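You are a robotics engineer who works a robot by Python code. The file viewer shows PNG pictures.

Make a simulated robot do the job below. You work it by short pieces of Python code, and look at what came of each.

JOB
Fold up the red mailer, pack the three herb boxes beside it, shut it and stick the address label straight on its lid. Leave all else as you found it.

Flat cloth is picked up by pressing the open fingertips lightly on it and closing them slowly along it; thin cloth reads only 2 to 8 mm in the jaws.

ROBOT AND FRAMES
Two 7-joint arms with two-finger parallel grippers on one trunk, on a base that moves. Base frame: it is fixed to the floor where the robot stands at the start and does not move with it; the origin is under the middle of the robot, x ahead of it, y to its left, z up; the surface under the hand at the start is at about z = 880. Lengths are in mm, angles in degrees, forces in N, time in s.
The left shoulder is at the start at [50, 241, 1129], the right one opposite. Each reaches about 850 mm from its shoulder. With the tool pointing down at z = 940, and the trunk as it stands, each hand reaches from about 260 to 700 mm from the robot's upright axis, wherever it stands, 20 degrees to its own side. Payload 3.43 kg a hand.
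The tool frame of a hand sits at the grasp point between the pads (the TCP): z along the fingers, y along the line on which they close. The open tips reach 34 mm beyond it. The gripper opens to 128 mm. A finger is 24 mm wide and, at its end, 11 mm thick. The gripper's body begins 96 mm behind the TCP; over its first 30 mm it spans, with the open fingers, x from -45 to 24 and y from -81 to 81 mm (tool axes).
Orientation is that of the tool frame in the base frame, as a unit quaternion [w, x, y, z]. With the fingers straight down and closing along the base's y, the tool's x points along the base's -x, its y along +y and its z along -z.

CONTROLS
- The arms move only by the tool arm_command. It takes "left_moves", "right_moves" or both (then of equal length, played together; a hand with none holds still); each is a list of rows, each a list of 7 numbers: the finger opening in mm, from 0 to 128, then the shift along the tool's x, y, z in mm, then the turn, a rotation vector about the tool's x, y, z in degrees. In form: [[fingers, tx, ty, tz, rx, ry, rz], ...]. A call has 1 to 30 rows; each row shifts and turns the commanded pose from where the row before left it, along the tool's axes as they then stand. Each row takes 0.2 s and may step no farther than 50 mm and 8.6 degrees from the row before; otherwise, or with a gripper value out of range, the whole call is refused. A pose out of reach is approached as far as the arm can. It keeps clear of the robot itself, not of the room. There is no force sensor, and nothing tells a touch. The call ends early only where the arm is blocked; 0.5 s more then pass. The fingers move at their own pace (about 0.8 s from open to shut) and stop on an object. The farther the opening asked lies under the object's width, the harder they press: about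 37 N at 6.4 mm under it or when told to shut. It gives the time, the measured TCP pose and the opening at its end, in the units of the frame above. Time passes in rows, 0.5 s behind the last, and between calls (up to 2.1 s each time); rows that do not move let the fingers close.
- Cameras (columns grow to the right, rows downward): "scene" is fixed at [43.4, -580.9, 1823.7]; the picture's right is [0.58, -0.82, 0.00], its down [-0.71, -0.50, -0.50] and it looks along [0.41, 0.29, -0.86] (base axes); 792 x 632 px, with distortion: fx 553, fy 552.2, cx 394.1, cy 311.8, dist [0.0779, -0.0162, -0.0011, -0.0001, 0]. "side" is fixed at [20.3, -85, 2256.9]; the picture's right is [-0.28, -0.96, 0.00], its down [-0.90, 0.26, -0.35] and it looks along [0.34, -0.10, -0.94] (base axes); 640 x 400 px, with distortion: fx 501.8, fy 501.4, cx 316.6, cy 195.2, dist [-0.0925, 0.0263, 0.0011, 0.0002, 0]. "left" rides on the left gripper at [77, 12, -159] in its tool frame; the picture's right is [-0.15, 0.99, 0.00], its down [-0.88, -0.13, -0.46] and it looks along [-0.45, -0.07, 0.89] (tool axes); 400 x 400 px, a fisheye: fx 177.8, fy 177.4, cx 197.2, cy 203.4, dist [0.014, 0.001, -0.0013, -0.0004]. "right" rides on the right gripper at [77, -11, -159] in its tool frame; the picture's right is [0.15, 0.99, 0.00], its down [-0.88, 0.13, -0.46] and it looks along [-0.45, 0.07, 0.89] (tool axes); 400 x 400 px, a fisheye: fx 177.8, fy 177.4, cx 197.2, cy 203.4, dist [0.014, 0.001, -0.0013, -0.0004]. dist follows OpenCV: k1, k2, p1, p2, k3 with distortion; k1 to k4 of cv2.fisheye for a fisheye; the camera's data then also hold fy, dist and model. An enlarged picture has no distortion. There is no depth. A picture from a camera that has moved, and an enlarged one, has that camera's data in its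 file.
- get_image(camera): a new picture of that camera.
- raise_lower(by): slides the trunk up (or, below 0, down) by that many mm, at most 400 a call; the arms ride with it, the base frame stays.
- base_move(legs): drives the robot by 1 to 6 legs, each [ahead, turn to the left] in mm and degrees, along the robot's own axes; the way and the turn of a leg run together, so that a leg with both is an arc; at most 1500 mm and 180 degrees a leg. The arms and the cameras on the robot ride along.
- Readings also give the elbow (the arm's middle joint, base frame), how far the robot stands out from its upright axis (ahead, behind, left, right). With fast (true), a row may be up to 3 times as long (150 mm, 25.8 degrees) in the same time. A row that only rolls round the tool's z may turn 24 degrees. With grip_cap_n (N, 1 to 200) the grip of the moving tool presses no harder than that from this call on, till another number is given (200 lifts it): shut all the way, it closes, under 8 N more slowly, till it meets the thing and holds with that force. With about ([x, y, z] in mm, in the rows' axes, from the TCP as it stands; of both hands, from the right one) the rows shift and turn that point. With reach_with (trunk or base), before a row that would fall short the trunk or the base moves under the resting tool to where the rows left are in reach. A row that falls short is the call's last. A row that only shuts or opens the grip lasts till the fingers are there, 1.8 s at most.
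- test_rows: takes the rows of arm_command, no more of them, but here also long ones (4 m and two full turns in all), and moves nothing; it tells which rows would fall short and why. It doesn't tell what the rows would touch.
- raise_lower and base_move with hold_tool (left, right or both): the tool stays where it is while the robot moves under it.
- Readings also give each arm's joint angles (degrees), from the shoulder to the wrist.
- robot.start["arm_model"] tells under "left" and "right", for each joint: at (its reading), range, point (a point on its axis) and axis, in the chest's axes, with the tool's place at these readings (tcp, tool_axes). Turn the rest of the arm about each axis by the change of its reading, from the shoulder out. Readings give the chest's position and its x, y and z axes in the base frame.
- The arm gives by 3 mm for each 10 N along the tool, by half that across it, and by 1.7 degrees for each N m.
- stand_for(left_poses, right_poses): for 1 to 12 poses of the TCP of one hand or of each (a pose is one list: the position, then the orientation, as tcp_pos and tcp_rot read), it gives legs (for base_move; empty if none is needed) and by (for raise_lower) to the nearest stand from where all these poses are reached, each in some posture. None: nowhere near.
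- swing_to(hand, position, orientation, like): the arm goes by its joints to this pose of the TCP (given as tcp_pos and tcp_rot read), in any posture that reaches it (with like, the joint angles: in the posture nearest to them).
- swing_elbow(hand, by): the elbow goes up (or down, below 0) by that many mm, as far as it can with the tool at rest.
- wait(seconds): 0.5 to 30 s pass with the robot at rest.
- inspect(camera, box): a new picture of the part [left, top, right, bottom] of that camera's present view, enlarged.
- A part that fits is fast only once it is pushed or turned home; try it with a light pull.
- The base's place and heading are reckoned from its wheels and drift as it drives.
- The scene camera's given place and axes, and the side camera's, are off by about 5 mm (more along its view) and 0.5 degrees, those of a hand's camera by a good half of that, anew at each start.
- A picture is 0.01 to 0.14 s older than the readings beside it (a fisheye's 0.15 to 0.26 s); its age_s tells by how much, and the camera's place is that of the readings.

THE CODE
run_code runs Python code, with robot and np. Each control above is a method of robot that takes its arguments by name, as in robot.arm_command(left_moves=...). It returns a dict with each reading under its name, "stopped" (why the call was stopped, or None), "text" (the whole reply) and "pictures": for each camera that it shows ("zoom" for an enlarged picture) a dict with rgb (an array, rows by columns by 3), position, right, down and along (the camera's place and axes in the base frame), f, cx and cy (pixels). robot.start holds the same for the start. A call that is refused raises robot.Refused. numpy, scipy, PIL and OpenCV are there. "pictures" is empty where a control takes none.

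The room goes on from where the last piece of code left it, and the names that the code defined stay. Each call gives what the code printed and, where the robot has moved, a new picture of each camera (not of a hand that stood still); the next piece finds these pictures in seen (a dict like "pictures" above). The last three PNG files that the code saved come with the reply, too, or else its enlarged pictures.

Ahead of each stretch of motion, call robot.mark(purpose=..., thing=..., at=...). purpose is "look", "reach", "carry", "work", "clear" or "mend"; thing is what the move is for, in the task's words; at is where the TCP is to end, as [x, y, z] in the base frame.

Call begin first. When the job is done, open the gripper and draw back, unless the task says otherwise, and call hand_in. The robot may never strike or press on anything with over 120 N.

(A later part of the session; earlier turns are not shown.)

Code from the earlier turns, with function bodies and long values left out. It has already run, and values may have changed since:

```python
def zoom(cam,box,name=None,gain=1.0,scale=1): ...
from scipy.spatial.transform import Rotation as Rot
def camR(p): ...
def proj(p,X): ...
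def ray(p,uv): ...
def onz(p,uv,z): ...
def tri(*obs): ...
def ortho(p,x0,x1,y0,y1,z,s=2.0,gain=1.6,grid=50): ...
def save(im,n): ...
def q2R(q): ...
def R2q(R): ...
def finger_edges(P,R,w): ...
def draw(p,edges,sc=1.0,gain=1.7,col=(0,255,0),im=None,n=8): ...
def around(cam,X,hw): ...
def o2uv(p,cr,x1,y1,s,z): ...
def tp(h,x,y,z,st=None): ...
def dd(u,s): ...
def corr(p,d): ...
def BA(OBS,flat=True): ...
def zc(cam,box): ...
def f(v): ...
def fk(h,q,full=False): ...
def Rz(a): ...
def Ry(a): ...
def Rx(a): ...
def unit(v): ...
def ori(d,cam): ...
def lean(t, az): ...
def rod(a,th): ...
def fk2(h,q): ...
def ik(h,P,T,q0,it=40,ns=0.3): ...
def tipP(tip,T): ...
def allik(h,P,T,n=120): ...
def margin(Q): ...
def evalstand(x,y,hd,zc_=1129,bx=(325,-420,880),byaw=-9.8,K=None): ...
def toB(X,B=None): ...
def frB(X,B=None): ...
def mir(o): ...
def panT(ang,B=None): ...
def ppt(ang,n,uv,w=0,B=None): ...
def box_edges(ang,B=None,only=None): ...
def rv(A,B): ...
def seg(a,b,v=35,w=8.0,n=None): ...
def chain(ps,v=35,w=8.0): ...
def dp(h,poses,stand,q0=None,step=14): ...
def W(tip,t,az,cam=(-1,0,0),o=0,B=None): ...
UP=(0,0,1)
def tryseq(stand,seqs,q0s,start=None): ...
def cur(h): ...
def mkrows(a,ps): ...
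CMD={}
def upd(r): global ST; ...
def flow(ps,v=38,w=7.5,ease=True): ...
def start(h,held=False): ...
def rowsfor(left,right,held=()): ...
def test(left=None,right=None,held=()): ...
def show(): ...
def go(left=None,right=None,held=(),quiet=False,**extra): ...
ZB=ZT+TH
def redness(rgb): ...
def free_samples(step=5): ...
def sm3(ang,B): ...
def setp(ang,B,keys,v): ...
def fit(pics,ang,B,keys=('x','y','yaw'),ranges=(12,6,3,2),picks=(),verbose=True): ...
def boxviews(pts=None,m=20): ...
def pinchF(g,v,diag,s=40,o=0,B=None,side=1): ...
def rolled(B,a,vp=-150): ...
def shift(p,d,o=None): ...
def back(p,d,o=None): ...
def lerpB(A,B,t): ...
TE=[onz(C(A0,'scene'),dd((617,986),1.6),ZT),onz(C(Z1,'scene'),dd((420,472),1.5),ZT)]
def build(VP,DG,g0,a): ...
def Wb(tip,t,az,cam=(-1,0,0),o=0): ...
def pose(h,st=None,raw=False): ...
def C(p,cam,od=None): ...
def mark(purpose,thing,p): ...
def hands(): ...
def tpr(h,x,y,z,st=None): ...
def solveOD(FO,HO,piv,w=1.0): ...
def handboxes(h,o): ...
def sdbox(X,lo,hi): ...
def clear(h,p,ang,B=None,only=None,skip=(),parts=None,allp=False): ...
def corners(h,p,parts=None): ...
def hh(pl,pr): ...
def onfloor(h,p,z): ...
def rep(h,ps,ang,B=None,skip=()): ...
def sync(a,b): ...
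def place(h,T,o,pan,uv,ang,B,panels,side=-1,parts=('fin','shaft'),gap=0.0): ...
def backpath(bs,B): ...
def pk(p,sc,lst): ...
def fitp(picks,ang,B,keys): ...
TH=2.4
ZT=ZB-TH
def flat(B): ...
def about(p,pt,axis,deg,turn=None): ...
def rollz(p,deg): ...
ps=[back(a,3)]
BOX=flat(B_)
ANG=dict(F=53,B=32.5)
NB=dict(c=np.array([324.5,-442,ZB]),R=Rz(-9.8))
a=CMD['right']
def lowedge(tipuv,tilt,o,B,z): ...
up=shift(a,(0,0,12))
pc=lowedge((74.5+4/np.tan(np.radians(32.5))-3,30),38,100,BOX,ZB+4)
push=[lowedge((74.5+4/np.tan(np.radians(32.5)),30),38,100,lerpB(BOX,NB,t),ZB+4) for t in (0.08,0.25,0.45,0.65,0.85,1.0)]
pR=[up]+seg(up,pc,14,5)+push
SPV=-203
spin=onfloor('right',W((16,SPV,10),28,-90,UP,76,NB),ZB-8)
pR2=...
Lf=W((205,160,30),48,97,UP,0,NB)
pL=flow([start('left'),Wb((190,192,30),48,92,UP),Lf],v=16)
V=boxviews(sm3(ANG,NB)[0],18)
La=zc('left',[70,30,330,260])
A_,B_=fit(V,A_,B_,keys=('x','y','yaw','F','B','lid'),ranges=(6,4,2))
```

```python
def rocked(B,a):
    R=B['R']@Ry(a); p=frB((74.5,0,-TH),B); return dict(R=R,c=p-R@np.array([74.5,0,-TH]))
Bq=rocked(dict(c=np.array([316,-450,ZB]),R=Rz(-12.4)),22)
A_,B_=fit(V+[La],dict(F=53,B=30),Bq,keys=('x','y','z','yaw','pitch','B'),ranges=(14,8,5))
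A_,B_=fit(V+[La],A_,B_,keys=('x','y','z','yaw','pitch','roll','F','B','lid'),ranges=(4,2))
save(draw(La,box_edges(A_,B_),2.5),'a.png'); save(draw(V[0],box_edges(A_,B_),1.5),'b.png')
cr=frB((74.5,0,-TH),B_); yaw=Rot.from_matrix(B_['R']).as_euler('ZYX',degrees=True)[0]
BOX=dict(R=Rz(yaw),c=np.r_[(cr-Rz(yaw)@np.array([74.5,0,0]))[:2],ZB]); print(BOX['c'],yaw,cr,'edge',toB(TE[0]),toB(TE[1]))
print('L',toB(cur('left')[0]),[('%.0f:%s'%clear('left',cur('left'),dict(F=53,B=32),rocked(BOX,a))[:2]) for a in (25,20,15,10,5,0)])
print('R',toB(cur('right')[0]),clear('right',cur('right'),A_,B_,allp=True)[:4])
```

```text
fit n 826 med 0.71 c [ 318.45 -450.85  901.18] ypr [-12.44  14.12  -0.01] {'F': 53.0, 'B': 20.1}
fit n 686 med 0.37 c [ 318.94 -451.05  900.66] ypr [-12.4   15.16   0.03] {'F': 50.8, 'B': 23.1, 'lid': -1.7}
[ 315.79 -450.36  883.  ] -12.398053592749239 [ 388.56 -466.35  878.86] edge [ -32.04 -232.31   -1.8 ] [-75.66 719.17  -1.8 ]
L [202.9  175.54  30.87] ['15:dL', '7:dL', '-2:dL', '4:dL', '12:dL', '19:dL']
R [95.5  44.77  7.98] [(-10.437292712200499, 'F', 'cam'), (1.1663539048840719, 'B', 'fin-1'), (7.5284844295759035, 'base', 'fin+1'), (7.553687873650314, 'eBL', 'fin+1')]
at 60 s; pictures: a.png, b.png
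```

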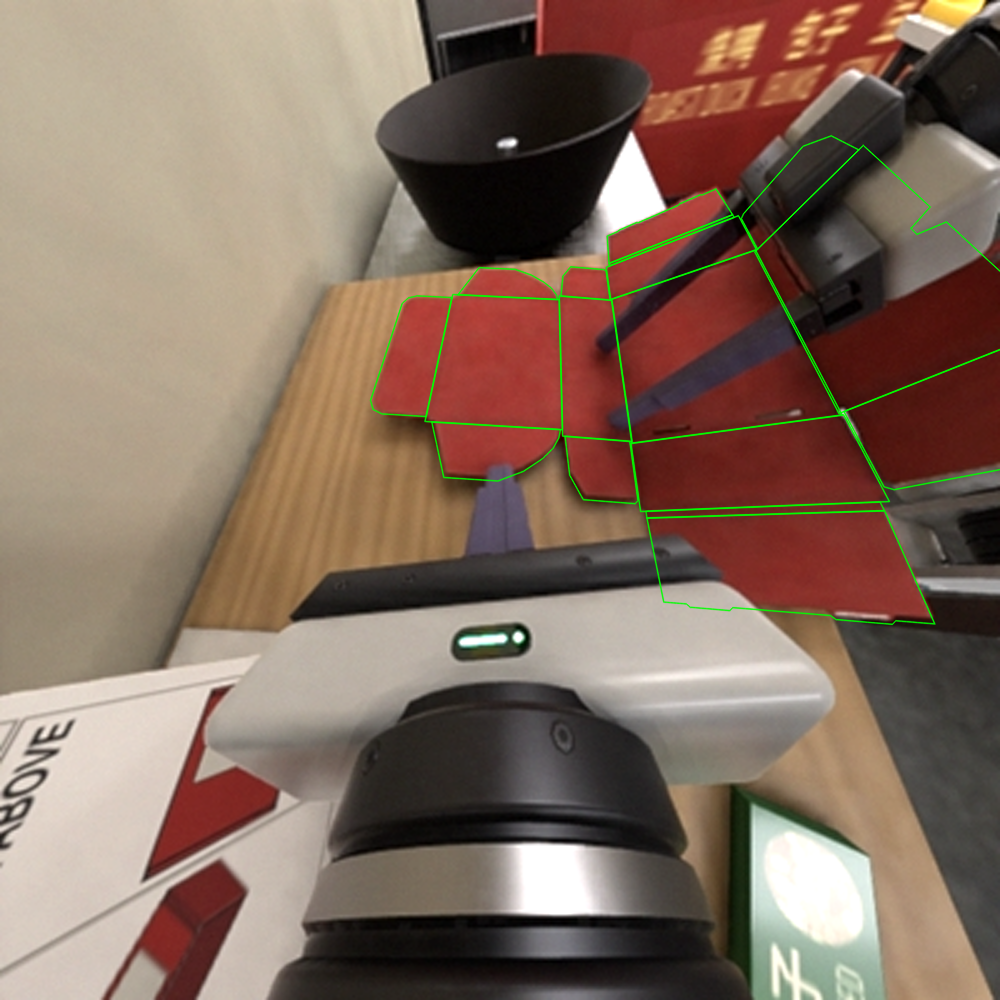

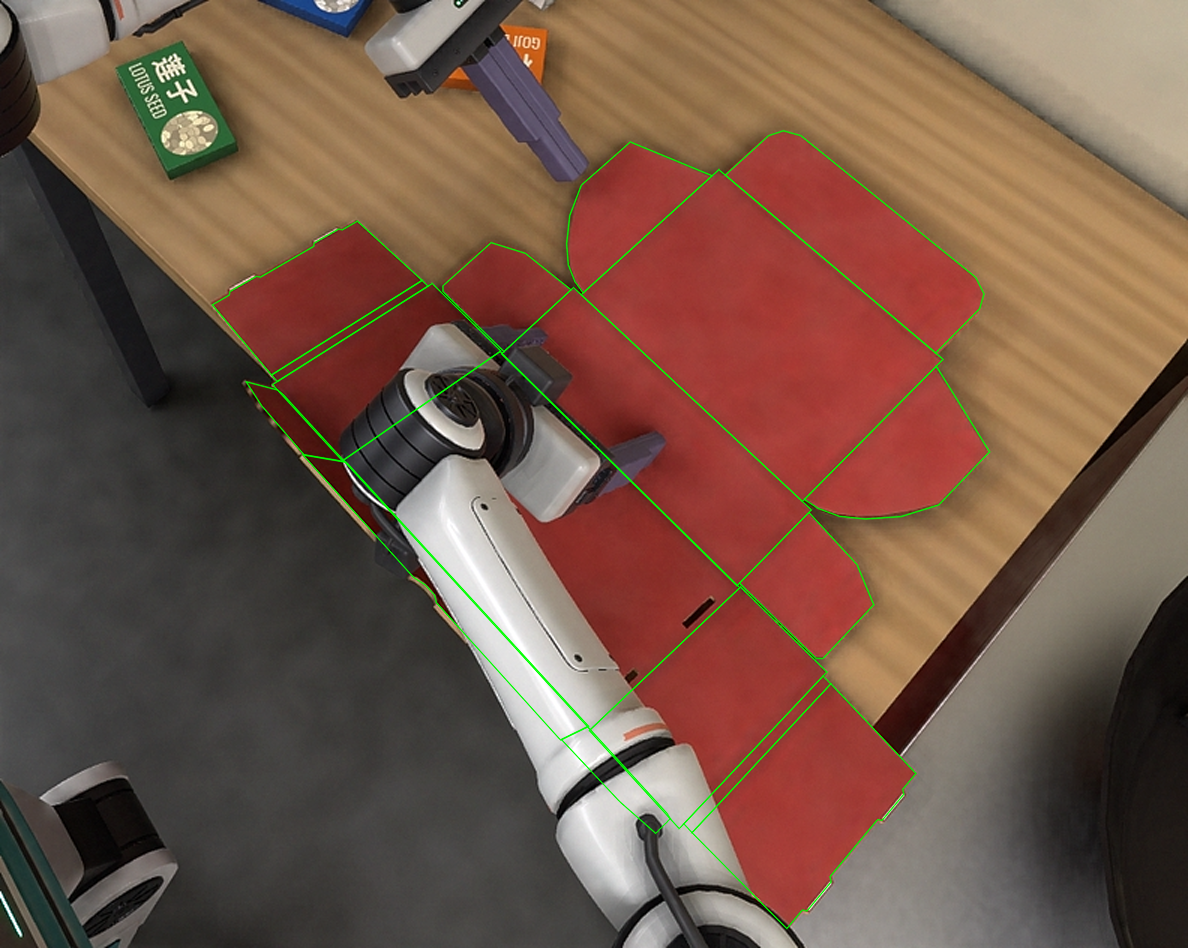

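```python
ANG=dict(F=52,B=32)
a=start('right')
def lowedge(tipuv,tilt,o,B,z,yaw=0):
    p=onfloor('right',W((tipuv[0],tipuv[1],10),tilt,180,(-1,0,-1),o,B),z); c=corners('right',p,'fin'); lo=toB(c[np.argsort(c[:,2])[:4]].mean(0),B)
    return shift(p,B['R']@np.array([tipuv[0]-lo[0],0,0]))
pR=[lowedge((u,v),t,100,BOX,ZB+z) for u,v,t,z in ((84,45,35,4),(74,44,31,6),(60,42,28,6),(45,38,26,5),(32,32,25,4),(24,26,25,4))]
for p,rk in zip(pR,(15,15,15,10,5.5,4.5)): print('%.0f:%s/%s'%clear('right',p,ANG,rocked(BOX,rk),skip=['base','B']),end=' ')
l=start('left'); Lo=shift(l,BOX['R']@np.array([-4,13,-4]))
if test(left=seg(l,Lo,n=2),right=pR):
    mark('mend','base of the red mailer',pR[-1]); go(left=seg(l,Lo,n=2),right=pR)
    V=boxviews(sm3(ANG,BOX)[0],18); La=zc('left',[70,30,330,260])
    A_,B_=fit(V,ANG,BOX,keys=('x','y','yaw','B'),ranges=(14,8))
    A_,B_=fit(V+[La],A_,B_,keys=('x','y','yaw','F','B','lid'),ranges=(6,4,2))
    save(draw(La,box_edges(A_,B_),2.5),'a.png'); save(draw(V[0],box_edges(A_,B_),1.5),'b.png')
```

```text
-3:F/cam 10:eBL/fin+1 12:oL/fin+1 15:oL/fin+1 21:oL/fin+1 27:oL/fin+1 test 6 rows: every row is in reach
left: tip [ 551.43 -309.54  908.94] open 0.0 q [77.4, 33.4, -80.4, 31.2, -49.4, 74.9, -86.3] err [ 0.9  -0.62 -0.93] rot [-0.08 -0.07 -0.03]
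right: tip [ 354.47 -434.64  894.48] open 99.4 q [85.7, 6.4, -94.2, 91.0, -119.2, 80.7, -98.7] err [-0.97 -2.19  2.41] rot [-0.05 -0.22 -0.04]
t 61.9 base [-157.2, -317.9, -18.7] chest [-154.1, -322.0, 1190.1]
fit n 698 med 0.8 c [ 309.36 -450.01  883.  ] ypr [-12.25   0.     0.  ] {'F': 52.0, 'B': 24.6}
fit n 706 med 0.38 c [ 309.87 -450.11  883.  ] ypr [-12.26   0.     0.  ] {'F': 49.3, 'B': 22.9, 'lid': 2.4}
at 62 s; pictures: scene, right, left, side, a.png, b.png
```

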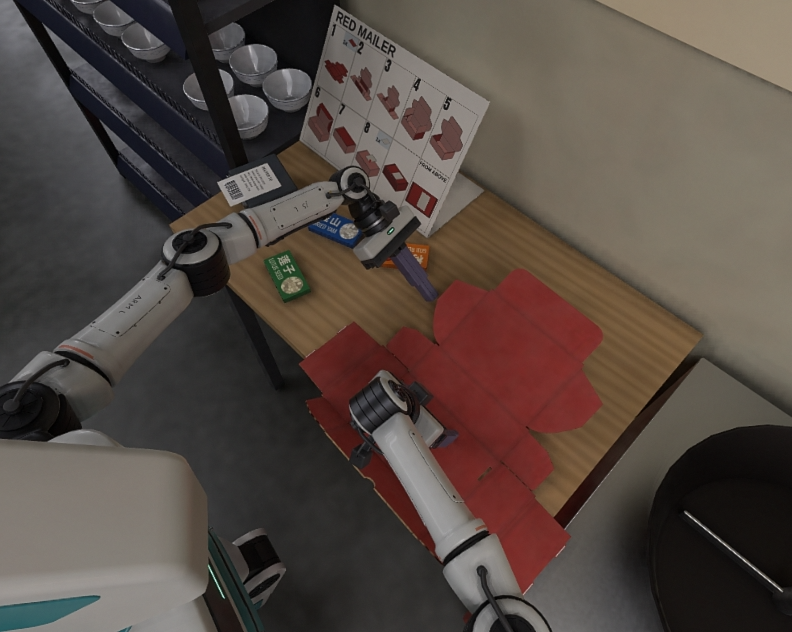

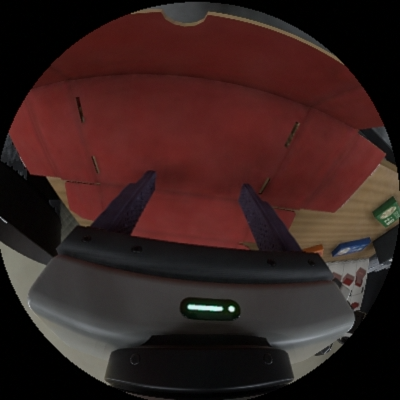

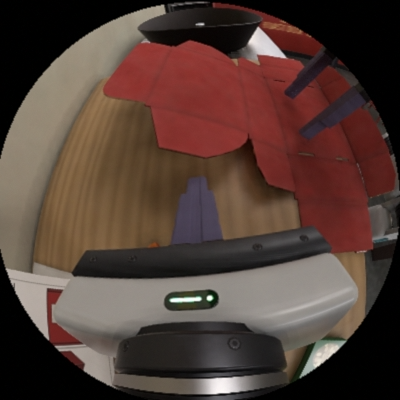

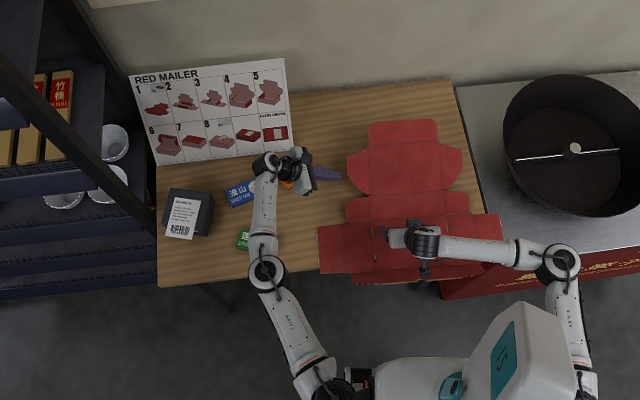

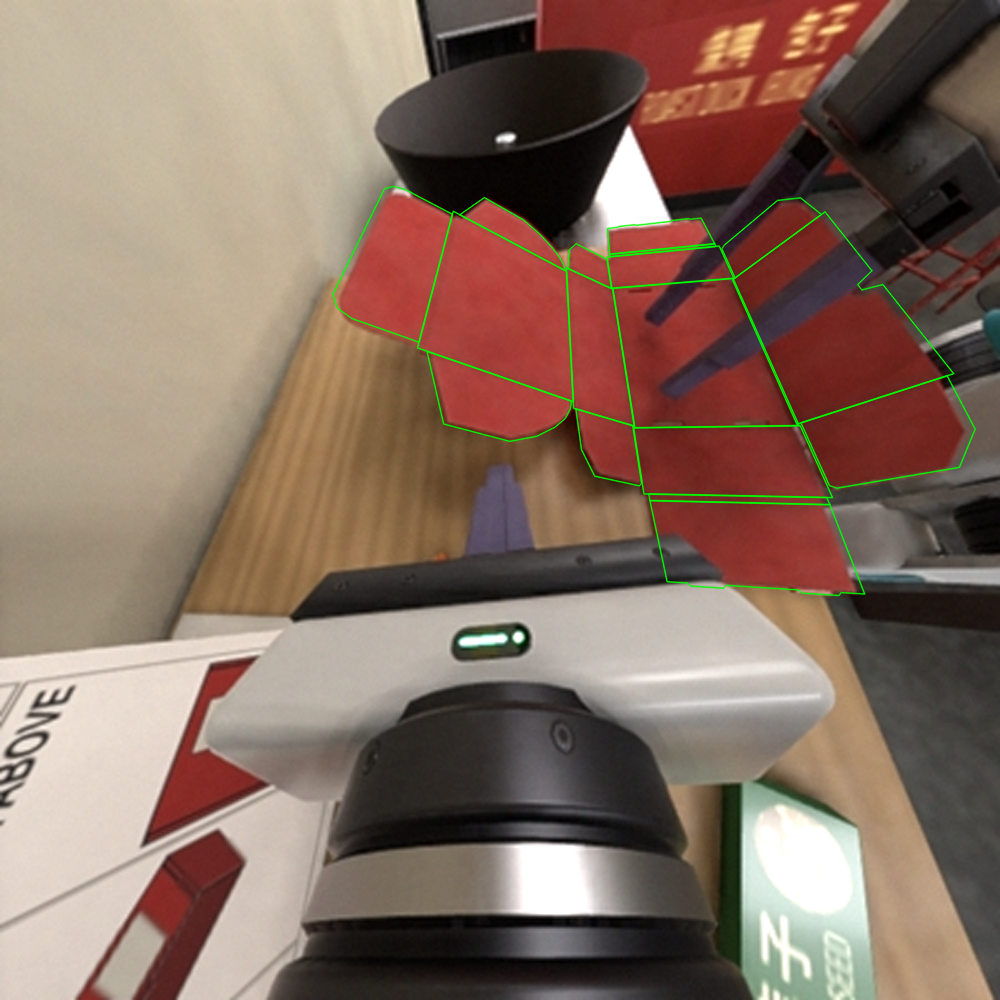

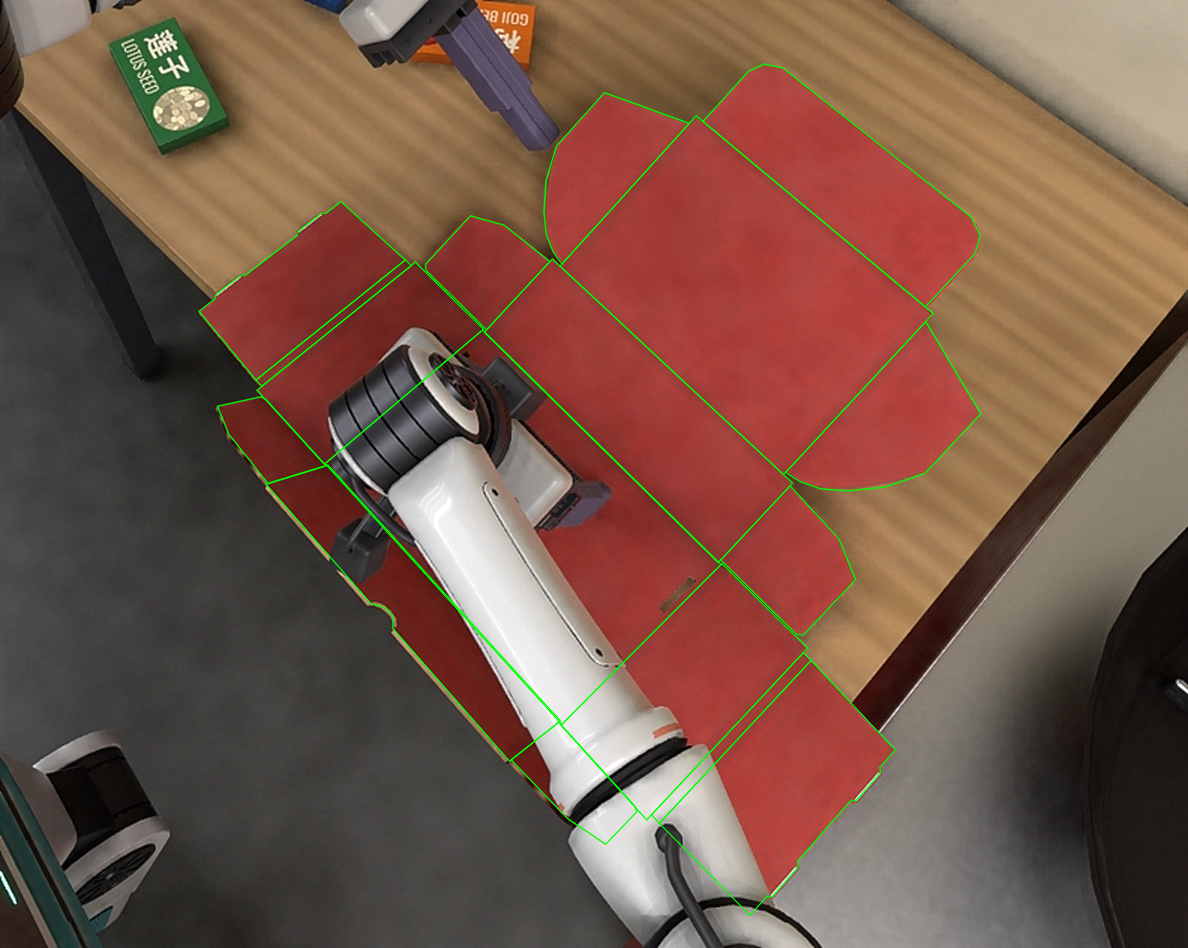

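```python
BOX=flat(B_); ANG=dict(F=49,B=24); print('edge',toB(TE[0]),toB(TE[1]))
spin=onfloor('right',Wb((28,-201,10),28,-90,UP,54),ZB-9.5)
pR=flow([start('right'),Wb((22,-20,50),25,195,(-1,0.15,-0.6),90),Wb((22,-140,65),25,245,(-0.6,1,0),65),shift(spin,(0,0,28))],v=34)+seg(shift(spin,(0,0,28)),spin,7)
def flappath(bs):
    out=[]
    for b in bs:
        s=np.interp(b,[24,60,100],[150,160,166]); v=np.interp(b,[24,90,120],[150,151,140])
        T=BOX['R']@ori(lean(np.interp(b,[24,90,150],[48,48,34]),np.interp(b,[24,60,90,150],[97,94,86,88])),UP)
        out.append(place('left',T,0,'dL',(74.5+s,v),dict(F=49,B=b),BOX,['dL','lid']))
    return out
bs=list(range(24,171,6))+[170]; fp=flappath(bs)
Lf=shift(fp[0],(0,0,-6))
pL=flow([start('left'),Lf],v=10)
rep('right',pR,ANG); rep('left',pL,ANG)
for b,p in zip(bs,fp): print(b,np.round(toB(p[0])),'%s/%s'%clear('left',p,dict(F=49,B=b))[1:],'%.0f'%clear('left',p,dict(F=49,B=b),parts=('shaft','body','cam','brk','bump'))[0],end='; ')
print(); print([('%.0f:%s/%s'%clear('right',spin,dict(F=53,B=b),skip=['iR','sR','oR'])) for b in (60,90,110,130,150,168)])
if test(left=pL+fp,right=pR):
    mark('reach','side wall and lid flap of the red mailer',spin); go(left=pL,right=pR)
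    V=boxviews(sm3(ANG,BOX)[0],18); La=zc('left',[70,30,330,260])
    A_,B_=fit(V+[La],ANG,BOX,keys=('x','y','yaw','F','B','lid'),ranges=(6,4,2))
    save(draw(La,box_edges(A_,B_),2.5),'a.png'); save(draw(V[0],box_edges(A_,B_),1.5),'b.png')
```

```text
edge [ -26.74 -231.21   -1.8 ] [-68.15 720.36  -1.8 ]
right 19:base/fin-1 33:base/fin-1 38:base/fin-1 39:base/fin-1 41:base/fin-1 43:base/fin-1 45:oR/fin-1 47:oR/fin-1 47:oR/fin-1 47:oR/fin-1 47:oR/fin-1 43:sR/fin-1 37:sR/fin-1 30:iR/fin-1 24:iR/fin-1 19:iR/fin+1 12:iR/fin+1 5:iR/fin+1 -1:iR/fin+1 -6:iR/fin+1
left 16:dL/fin+1 12:dL/fin+1 9:dL/fin+1 6:dL/fin+1 2:dL/shaft+1
24 [227. 150.  25.] dL/fin+1 2; 30 [225. 150.  42.] dL/fin+1 3; 36 [220. 150.  59.] dL/fin+1 3; 42 [213. 150.  76.] dL/fin+1 3; 48 [204. 150.  93.] dL/fin+1 3; 54 [193. 150. 109.] dL/fin+1 3; 60 [180. 151. 123.] dL/fin+1 4; 66 [163. 151. 135.] dL/fin+1 4; 72 [145. 151. 146.] dL/fin+1 7; 78 [126. 151. 154.] dL/fin+1 9; 84 [106. 151. 160.] dL/fin+1 11; 90 [ 87. 151. 163.] dL/fin+1 13; 96 [ 70. 149. 165.] dL/fin+1 13; 102 [ 53. 147. 164.] dL/fin+1 14; 108 [ 36. 144. 161.] dL/fin+1 14; 114 [ 19. 142. 156.] dL/fin+1 14; 120 [  3. 140. 149.] dL/fin+1 16; 126 [-12. 140. 141.] dL/fin+1 19; 132 [-27. 140. 131.] dL/fin+1 21; 138 [-40. 140. 119.] dL/fin+1 24; 144 [-52. 140. 107.] dL/fin+1 27; 150 [-63. 140.  92.] dL/fin+1 29; 156 [-73. 140.  76.] dL/fin+1 30; 162 [-80. 140.  60.] dL/fin+1 33; 168 [-86. 140.  43.] dL/fin+1 29; 170 [-87. 140.  37.] dL/fin+1 23; 
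['13:eBR/fin+1', '11:eBR/fin+1', '9:eBR/fin+1', '8:eBR/fin+1', '7:eBR/fin+1', '7:eBR/fin+1']
test 31 rows: left hand would fall short: row 4, 5 (row 4: joint 4 at its end (1 is at the shoulder); short by 6.0 mm and 0.0 degrees; another posture of the arm reaches the last pose; with reach_with the robot looks for a place from which the rows are in reach)
at 62 s; pictures: scene, side
```

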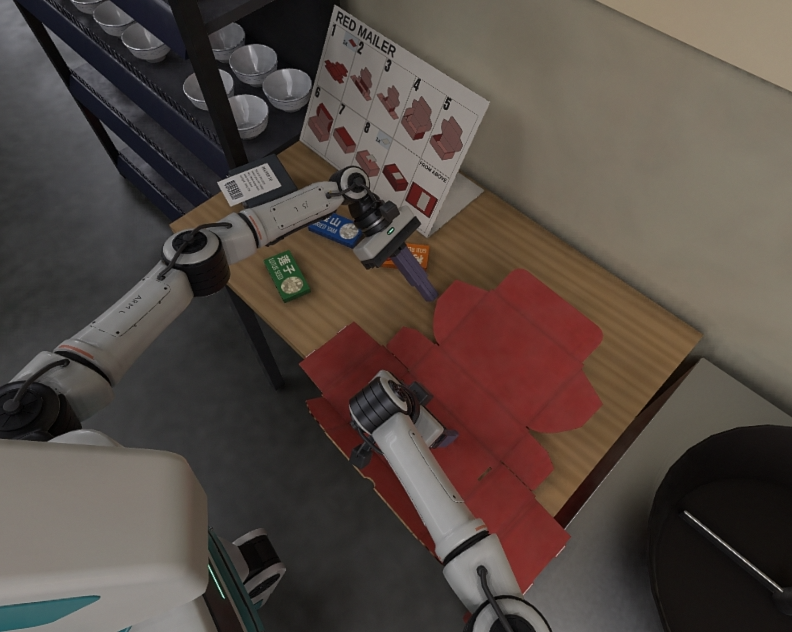

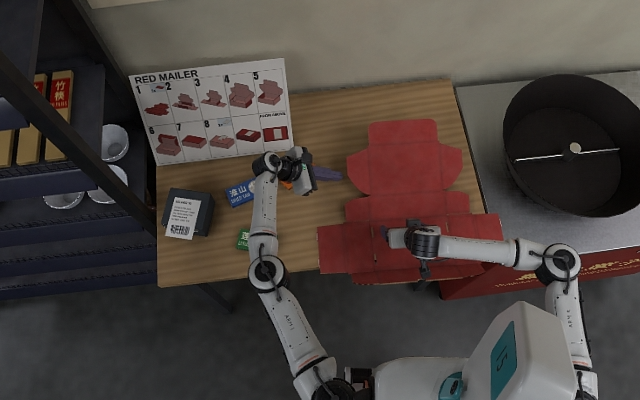

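```python
def flappath(bs):
    out=[]
    for b in bs:
        s=np.interp(b,[24,40,65,100],[141,146,160,166]); v=np.interp(b,[24,90,120],[153,151,140])
        T=BOX['R']@ori(lean(np.interp(b,[24,90,150],[48,48,34]),np.interp(b,[24,60,90,150],[102,96,86,88])),UP)
        out.append(place('left',T,0,'dL',(74.5+s,v),dict(F=49,B=b),BOX,['dL','lid']))
    return out
bs=list(range(24,171,6))+[170]; fp=flappath(bs)
Lf=shift(fp[0],(0,0,-6)); pL=flow([start('left'),Lf],v=10,w=3)
rep('left',pL,ANG); print(['%.0f'%clear('left',p,dict(F=49,B=b),parts=('shaft','body','cam','brk','bump'))[0] for b,p in zip(bs,fp)])
if test(left=pL+fp,right=pR):
    mark('reach','side wall and lid flap of the red mailer',spin); go(left=pL,right=pR)
    V=boxviews(sm3(ANG,BOX)[0],18); La=zc('left',[70,30,330,260])
    A_,B_=fit(V+[La],ANG,BOX,keys=('x','y','yaw','F','B','lid'),ranges=(6,4,2))
    save(draw(La,box_edges(A_,B_),2.5),'a.png'); save(draw(V[0],box_edges(A_,B_),1.5),'b.png')
```

```text
left 16:dL/fin+1 11:dL/fin+1 7:dL/fin+1 3:dL/shaft+1
['5', '5', '5', '5', '5', '5', '5', '5', '7', '9', '11', '13', '13', '14', '14', '14', '16', '19', '21', '24', '27', '29', '30', '33', '29', '23']
test 30 rows: every row is in reach
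left: tip [ 555.28 -343.18  899.46] open 0.0 q [76.2, 30.5, -80.4, 31.9, -50.0, 69.5, -83.3] err [-0.81  3.88  0.89] rot [-0.05  0.16  0.08]
right: tip [ 294.68 -652.61  888.37] open 54.5 q [72.5, 42.3, -73.1, 75.5, -77.7, 80.0, -67.7] err [ 0.14 -0.13  9.23] rot [-0.14  0.16  0.02]
t 67.1 base [-157.2, -317.9, -18.7] chest [-155.5, -321.1, 1190.3]
fit n 690 med 0.36 c [ 310.08 -450.02  883.  ] ypr [-12.24   0.     0.  ] {'F': 49.2, 'B': 22.7, 'lid': 2.9}
at 67 s; pictures: scene, right, left, side, a.png, b.png
```

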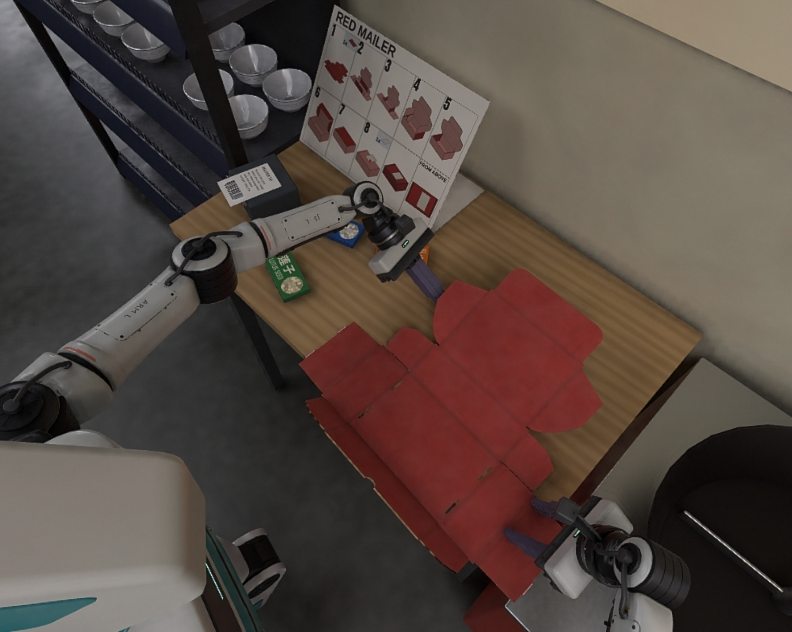

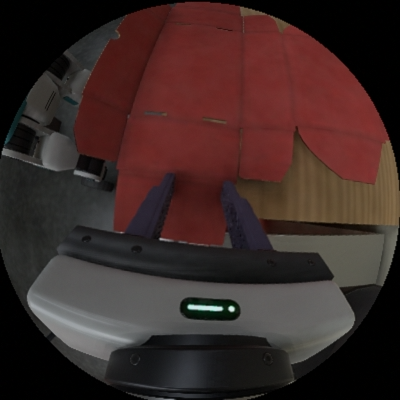

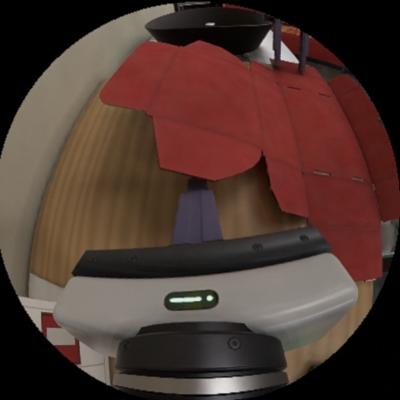

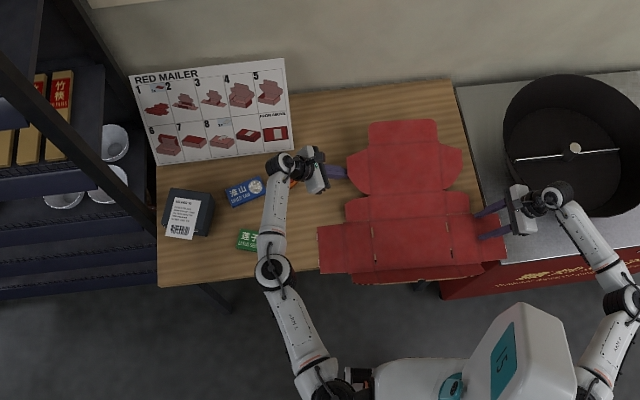

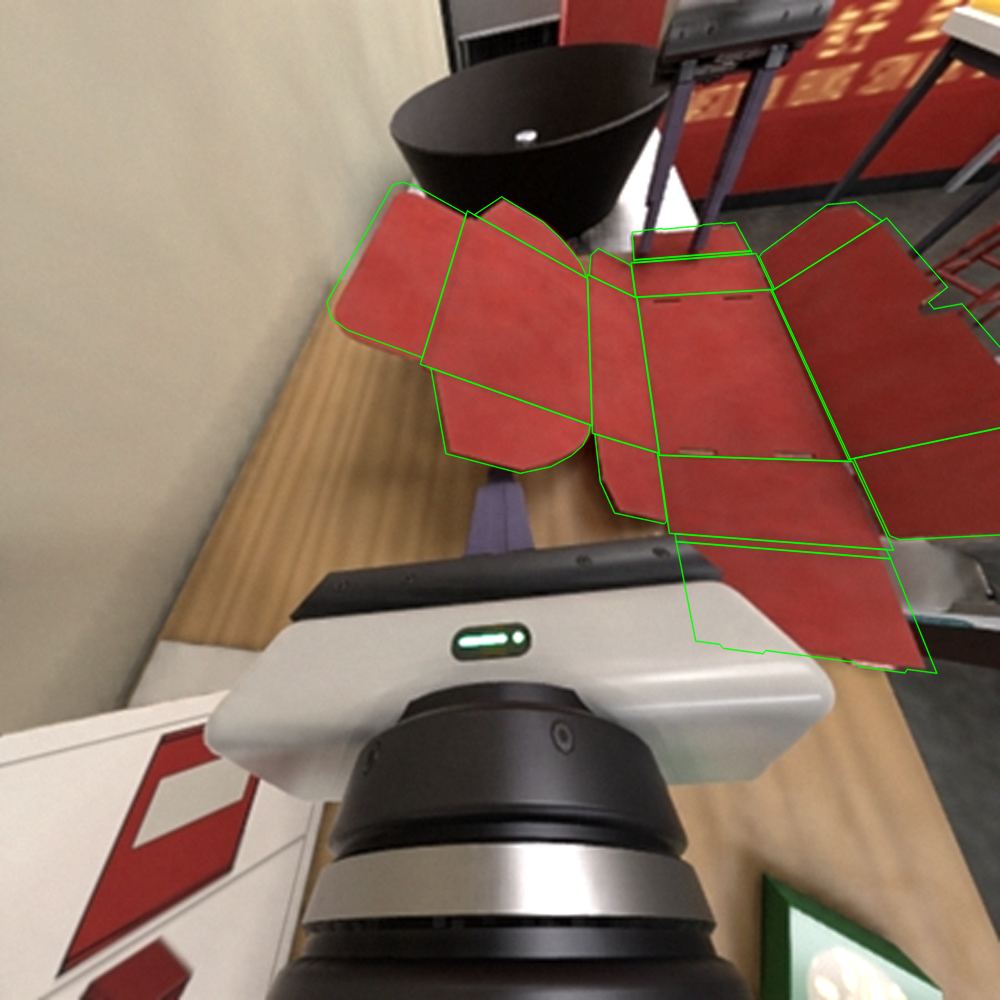

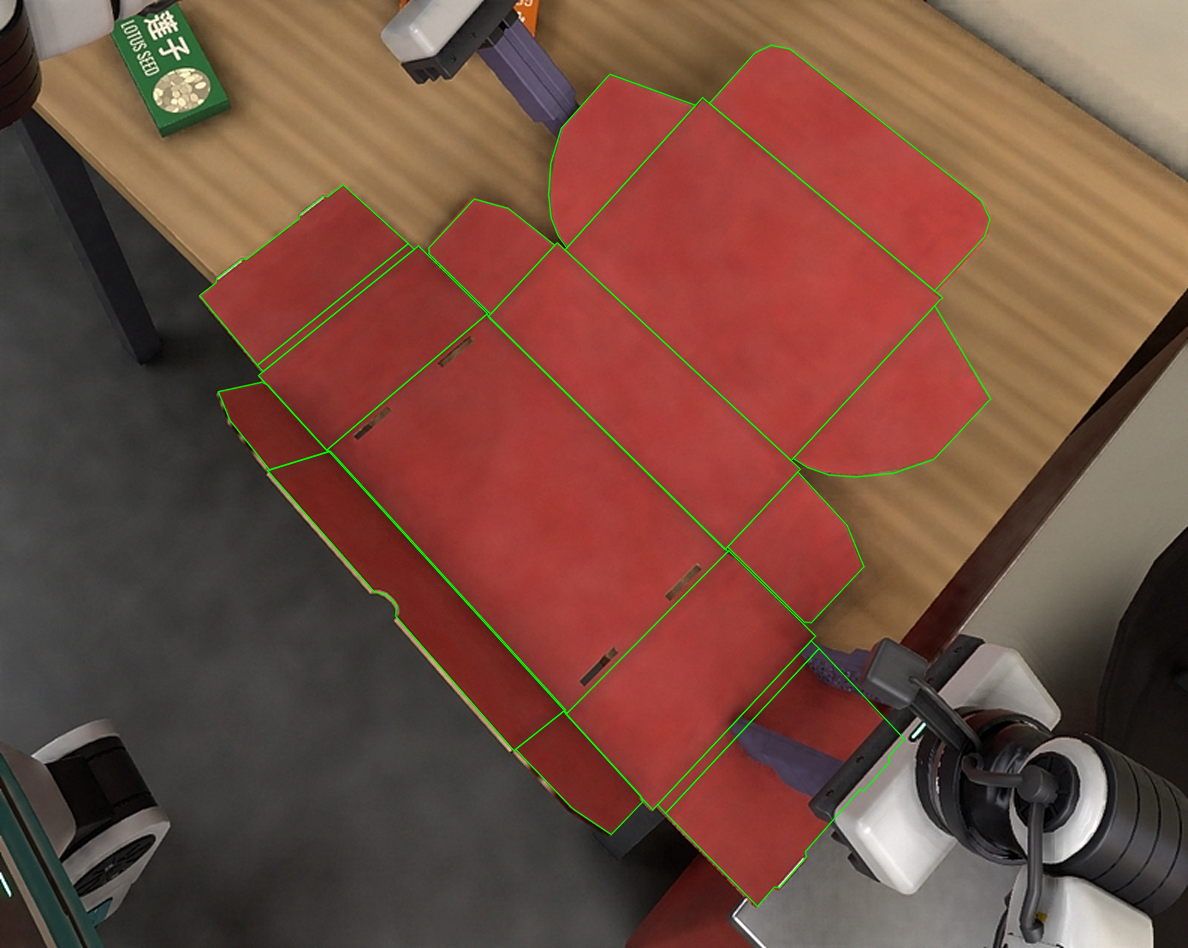

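```python
def start(h,held=False):
    a=cur(h)
    if h not in CMD: return a
    c=CMD[h]
    if held: return c
    e=a[0]-c[0]
    if np.linalg.norm(e)>6: return c
    return (c[0]+0.4*e,c[1]@Rot.from_rotvec(rv(c[1],a[1])*0.4,degrees=True).as_matrix(),c[2])
k=bs.index(120)+1
mark('work','back wall of the red mailer',fp[k-1]); go(left=fp[1:k])
V=boxviews(sm3(dict(F=49,B=118),BOX)[0],18); Ra=zc('right',[60,0,340,230])
A_,B_=fit(V+[Ra],dict(F=49,B=115,lid=3,dL=4),BOX,keys=('x','y','yaw','B'),ranges=(10,6))
A_,B_=fit(V+[Ra],A_,B_,keys=('x','y','yaw','B','lid','dL'),ranges=(4,2))
save(draw(Ra,box_edges(A_,B_),2.5),'a.png'); save(draw(V[0],box_edges(A_,B_),1.5),'b.png')
```

```text
left: tip [ 343.79 -313.35 1032.34] open 0.0 q [91.9, 63.0, -84.3, 100.8, -56.9, 69.8, -51.9] err [1.22 0.6  0.13] rot [ 0.65 -0.1   0.17]
right: tip [ 294.67 -650.84  887.89] open 54.5 q [72.3, 42.2, -73.2, 75.3, -77.7, 79.9, -68.2] err [0.14 1.63 8.75] rot [ 0.07  0.25 -0.42]
t 70.7 base [-157.2, -317.9, -18.7] chest [-154.5, -321.4, 1191.4]
fit n 723 med 1.67 c [ 310.32 -450.42  883.  ] ypr [-12.45   0.     0.  ] {'F': 49.0, 'B': 118.5, 'lid': 3.0, 'dL': 4.0}
fit n 645 med 0.9 c [ 310.46 -449.67  883.  ] ypr [-12.51   0.     0.  ] {'F': 49.0, 'B': 117.7, 'lid': 2.2, 'dL': 7.8}
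at 71 s; pictures: scene, left, side, a.png, b.png
```

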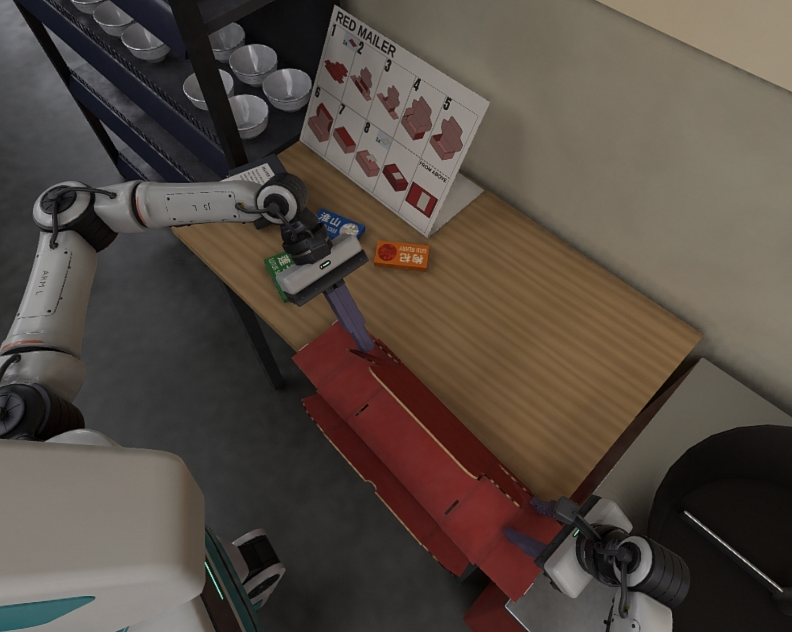

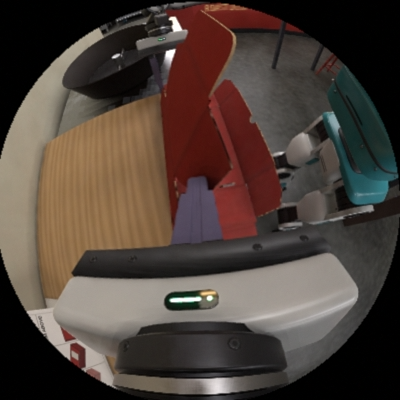

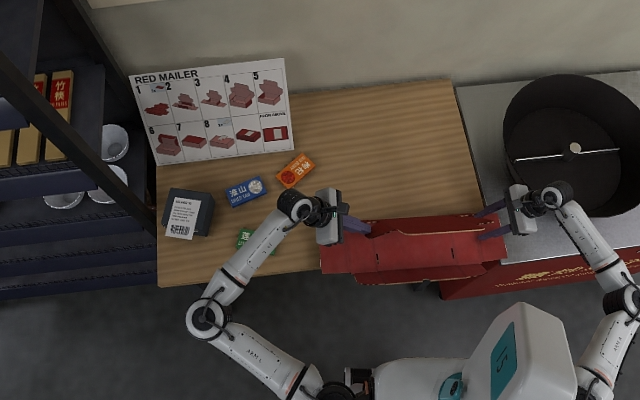

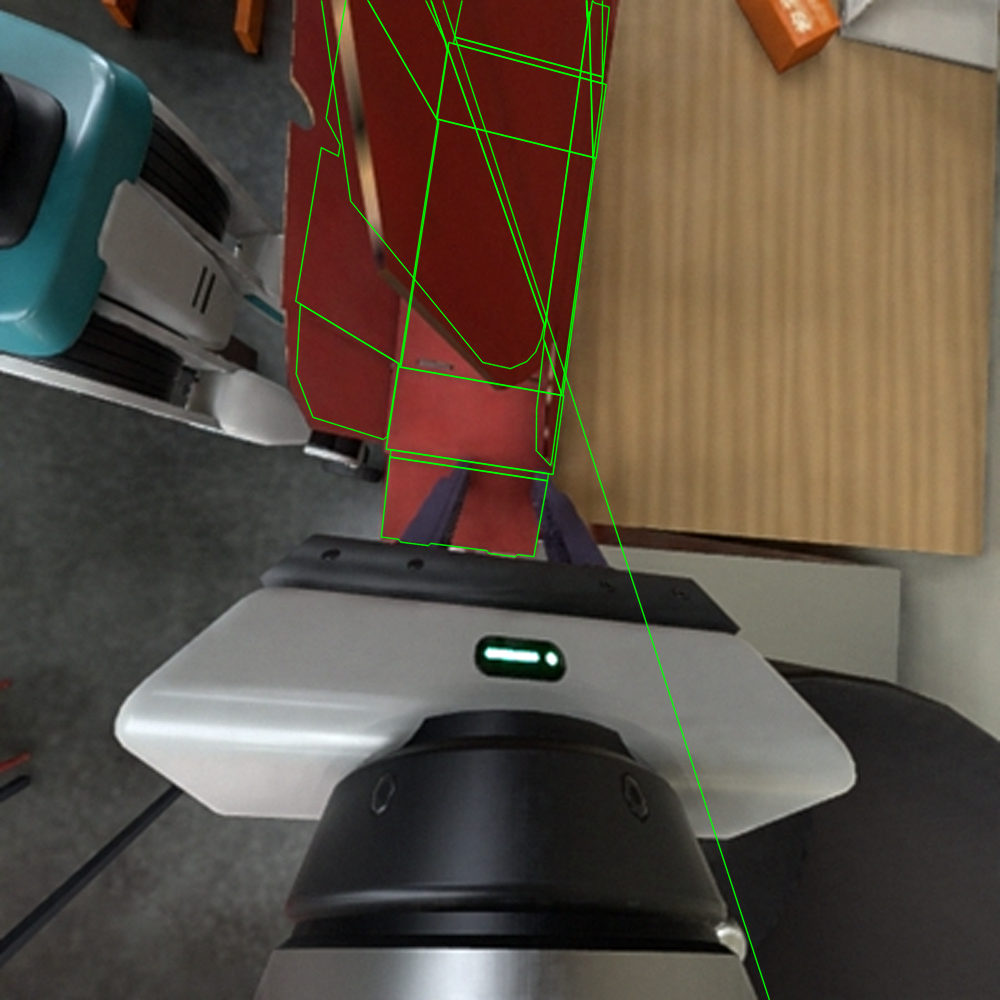

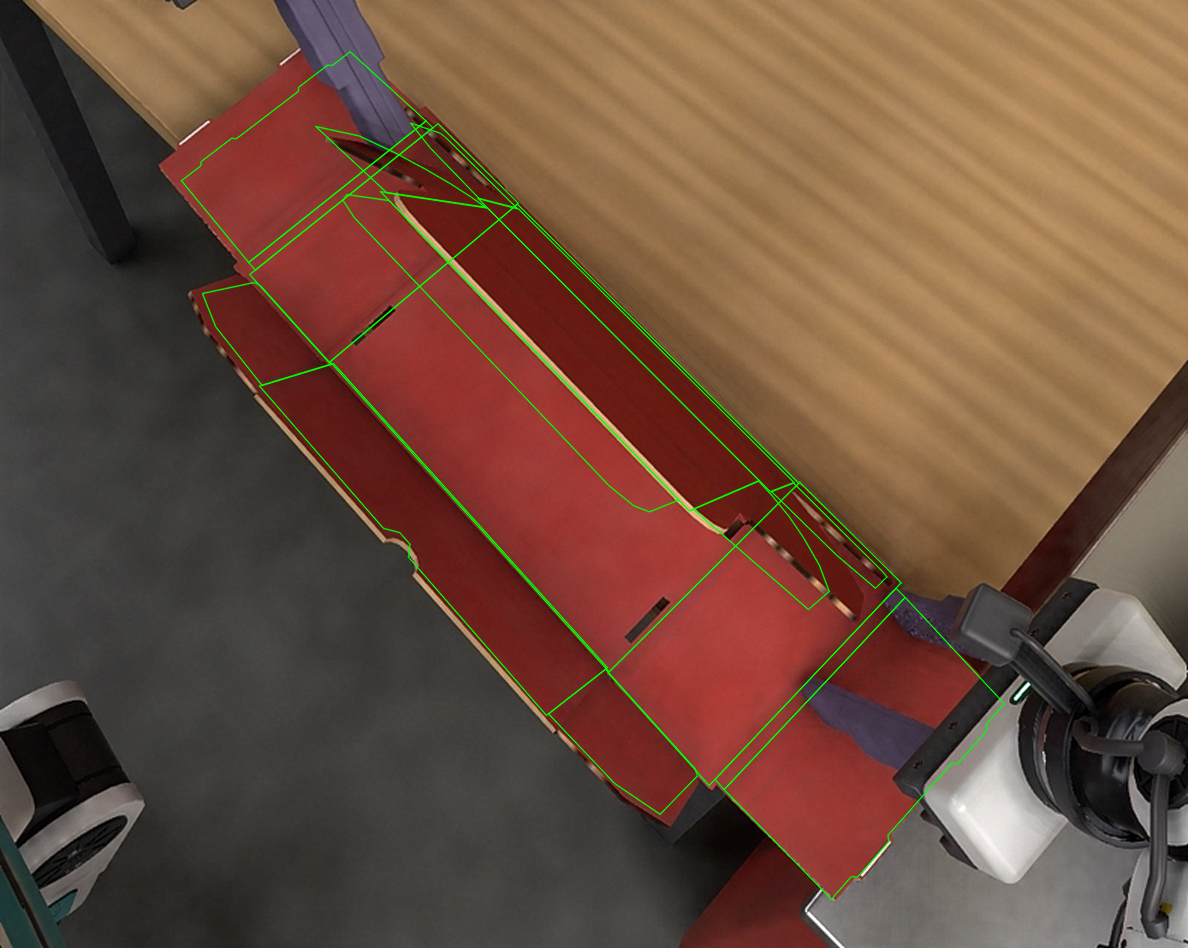

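```python
PK=pk(V[0],1.5,[('base',(39,109.5),(373,326)),('base',(39,-109.5),(647,620)),('iL',(-68,266.4),(159,165)),('F',(-146.8,113.4),(256,395)),('F',(-146.8,-113.4),(555,729)),('lid',(292.3,-105.5),(742,517)),('dR',(262.5,-169),(857,618)),('dL',(262.5,169),(325,135)),('eFL',(-129,182.3),(192,292))])
PK[0]=(PK[0][0],'base',(-39,109.5),PK[0][3]); PK[1]=(PK[1][0],'base',(-39,-109.5),PK[1][3])
A_,B_=fitp(PK,dict(F=49,B=113,dL=5),BOX,('x','y','z','yaw','roll','B','dL'))
A_,B_=fit(V+[Ra],A_,B_,keys=('x','y','z','yaw','pitch','roll','F','B','lid','dL','oR','sR'),ranges=(4,2),picks=PK)
save(draw(Ra,box_edges(A_,B_),2.5),'a.png'); save(draw(V[0],box_edges(A_,B_),1.5),'b.png'); save(draw(V[1],box_edges(A_,B_),2),'c.png')
print(toB(cur('left')[0],B_),clear('left',cur('left'),A_,B_,allp=True)[:3])
```

```text
picks res [ 0.4 -0.5  0.1 -0.5  0.6  1.1 -0.8 -1.5  0.1  0.7  1.2  0.5 -0.9 -0.3  0.1  0.1 -0.8  0.2]
c [ 305.69 -449.47  896.98] ypr [-11.16   0.     5.61] {'F': 49.0, 'B': 114.8, 'dL': 19.7}
fit n 756 med 0.44 c [ 304.78 -449.99  901.19] ypr [-11.13  -1.07   5.79] {'F': 50.9, 'B': 110.4, 'dL': 20.6, 'lid': 5.3, 'oR': 0.2, 'sR': 4.5}
[ 14.33 154.09 115.95] [(-2.1650997324675485, 'dL', 'fin+1'), (38.57160660030498, 'lid', 'fin-1'), (51.55130221668816, 'eBL', 'fin-1')]
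at 71 s; pictures: a.png, b.png, c.png
```

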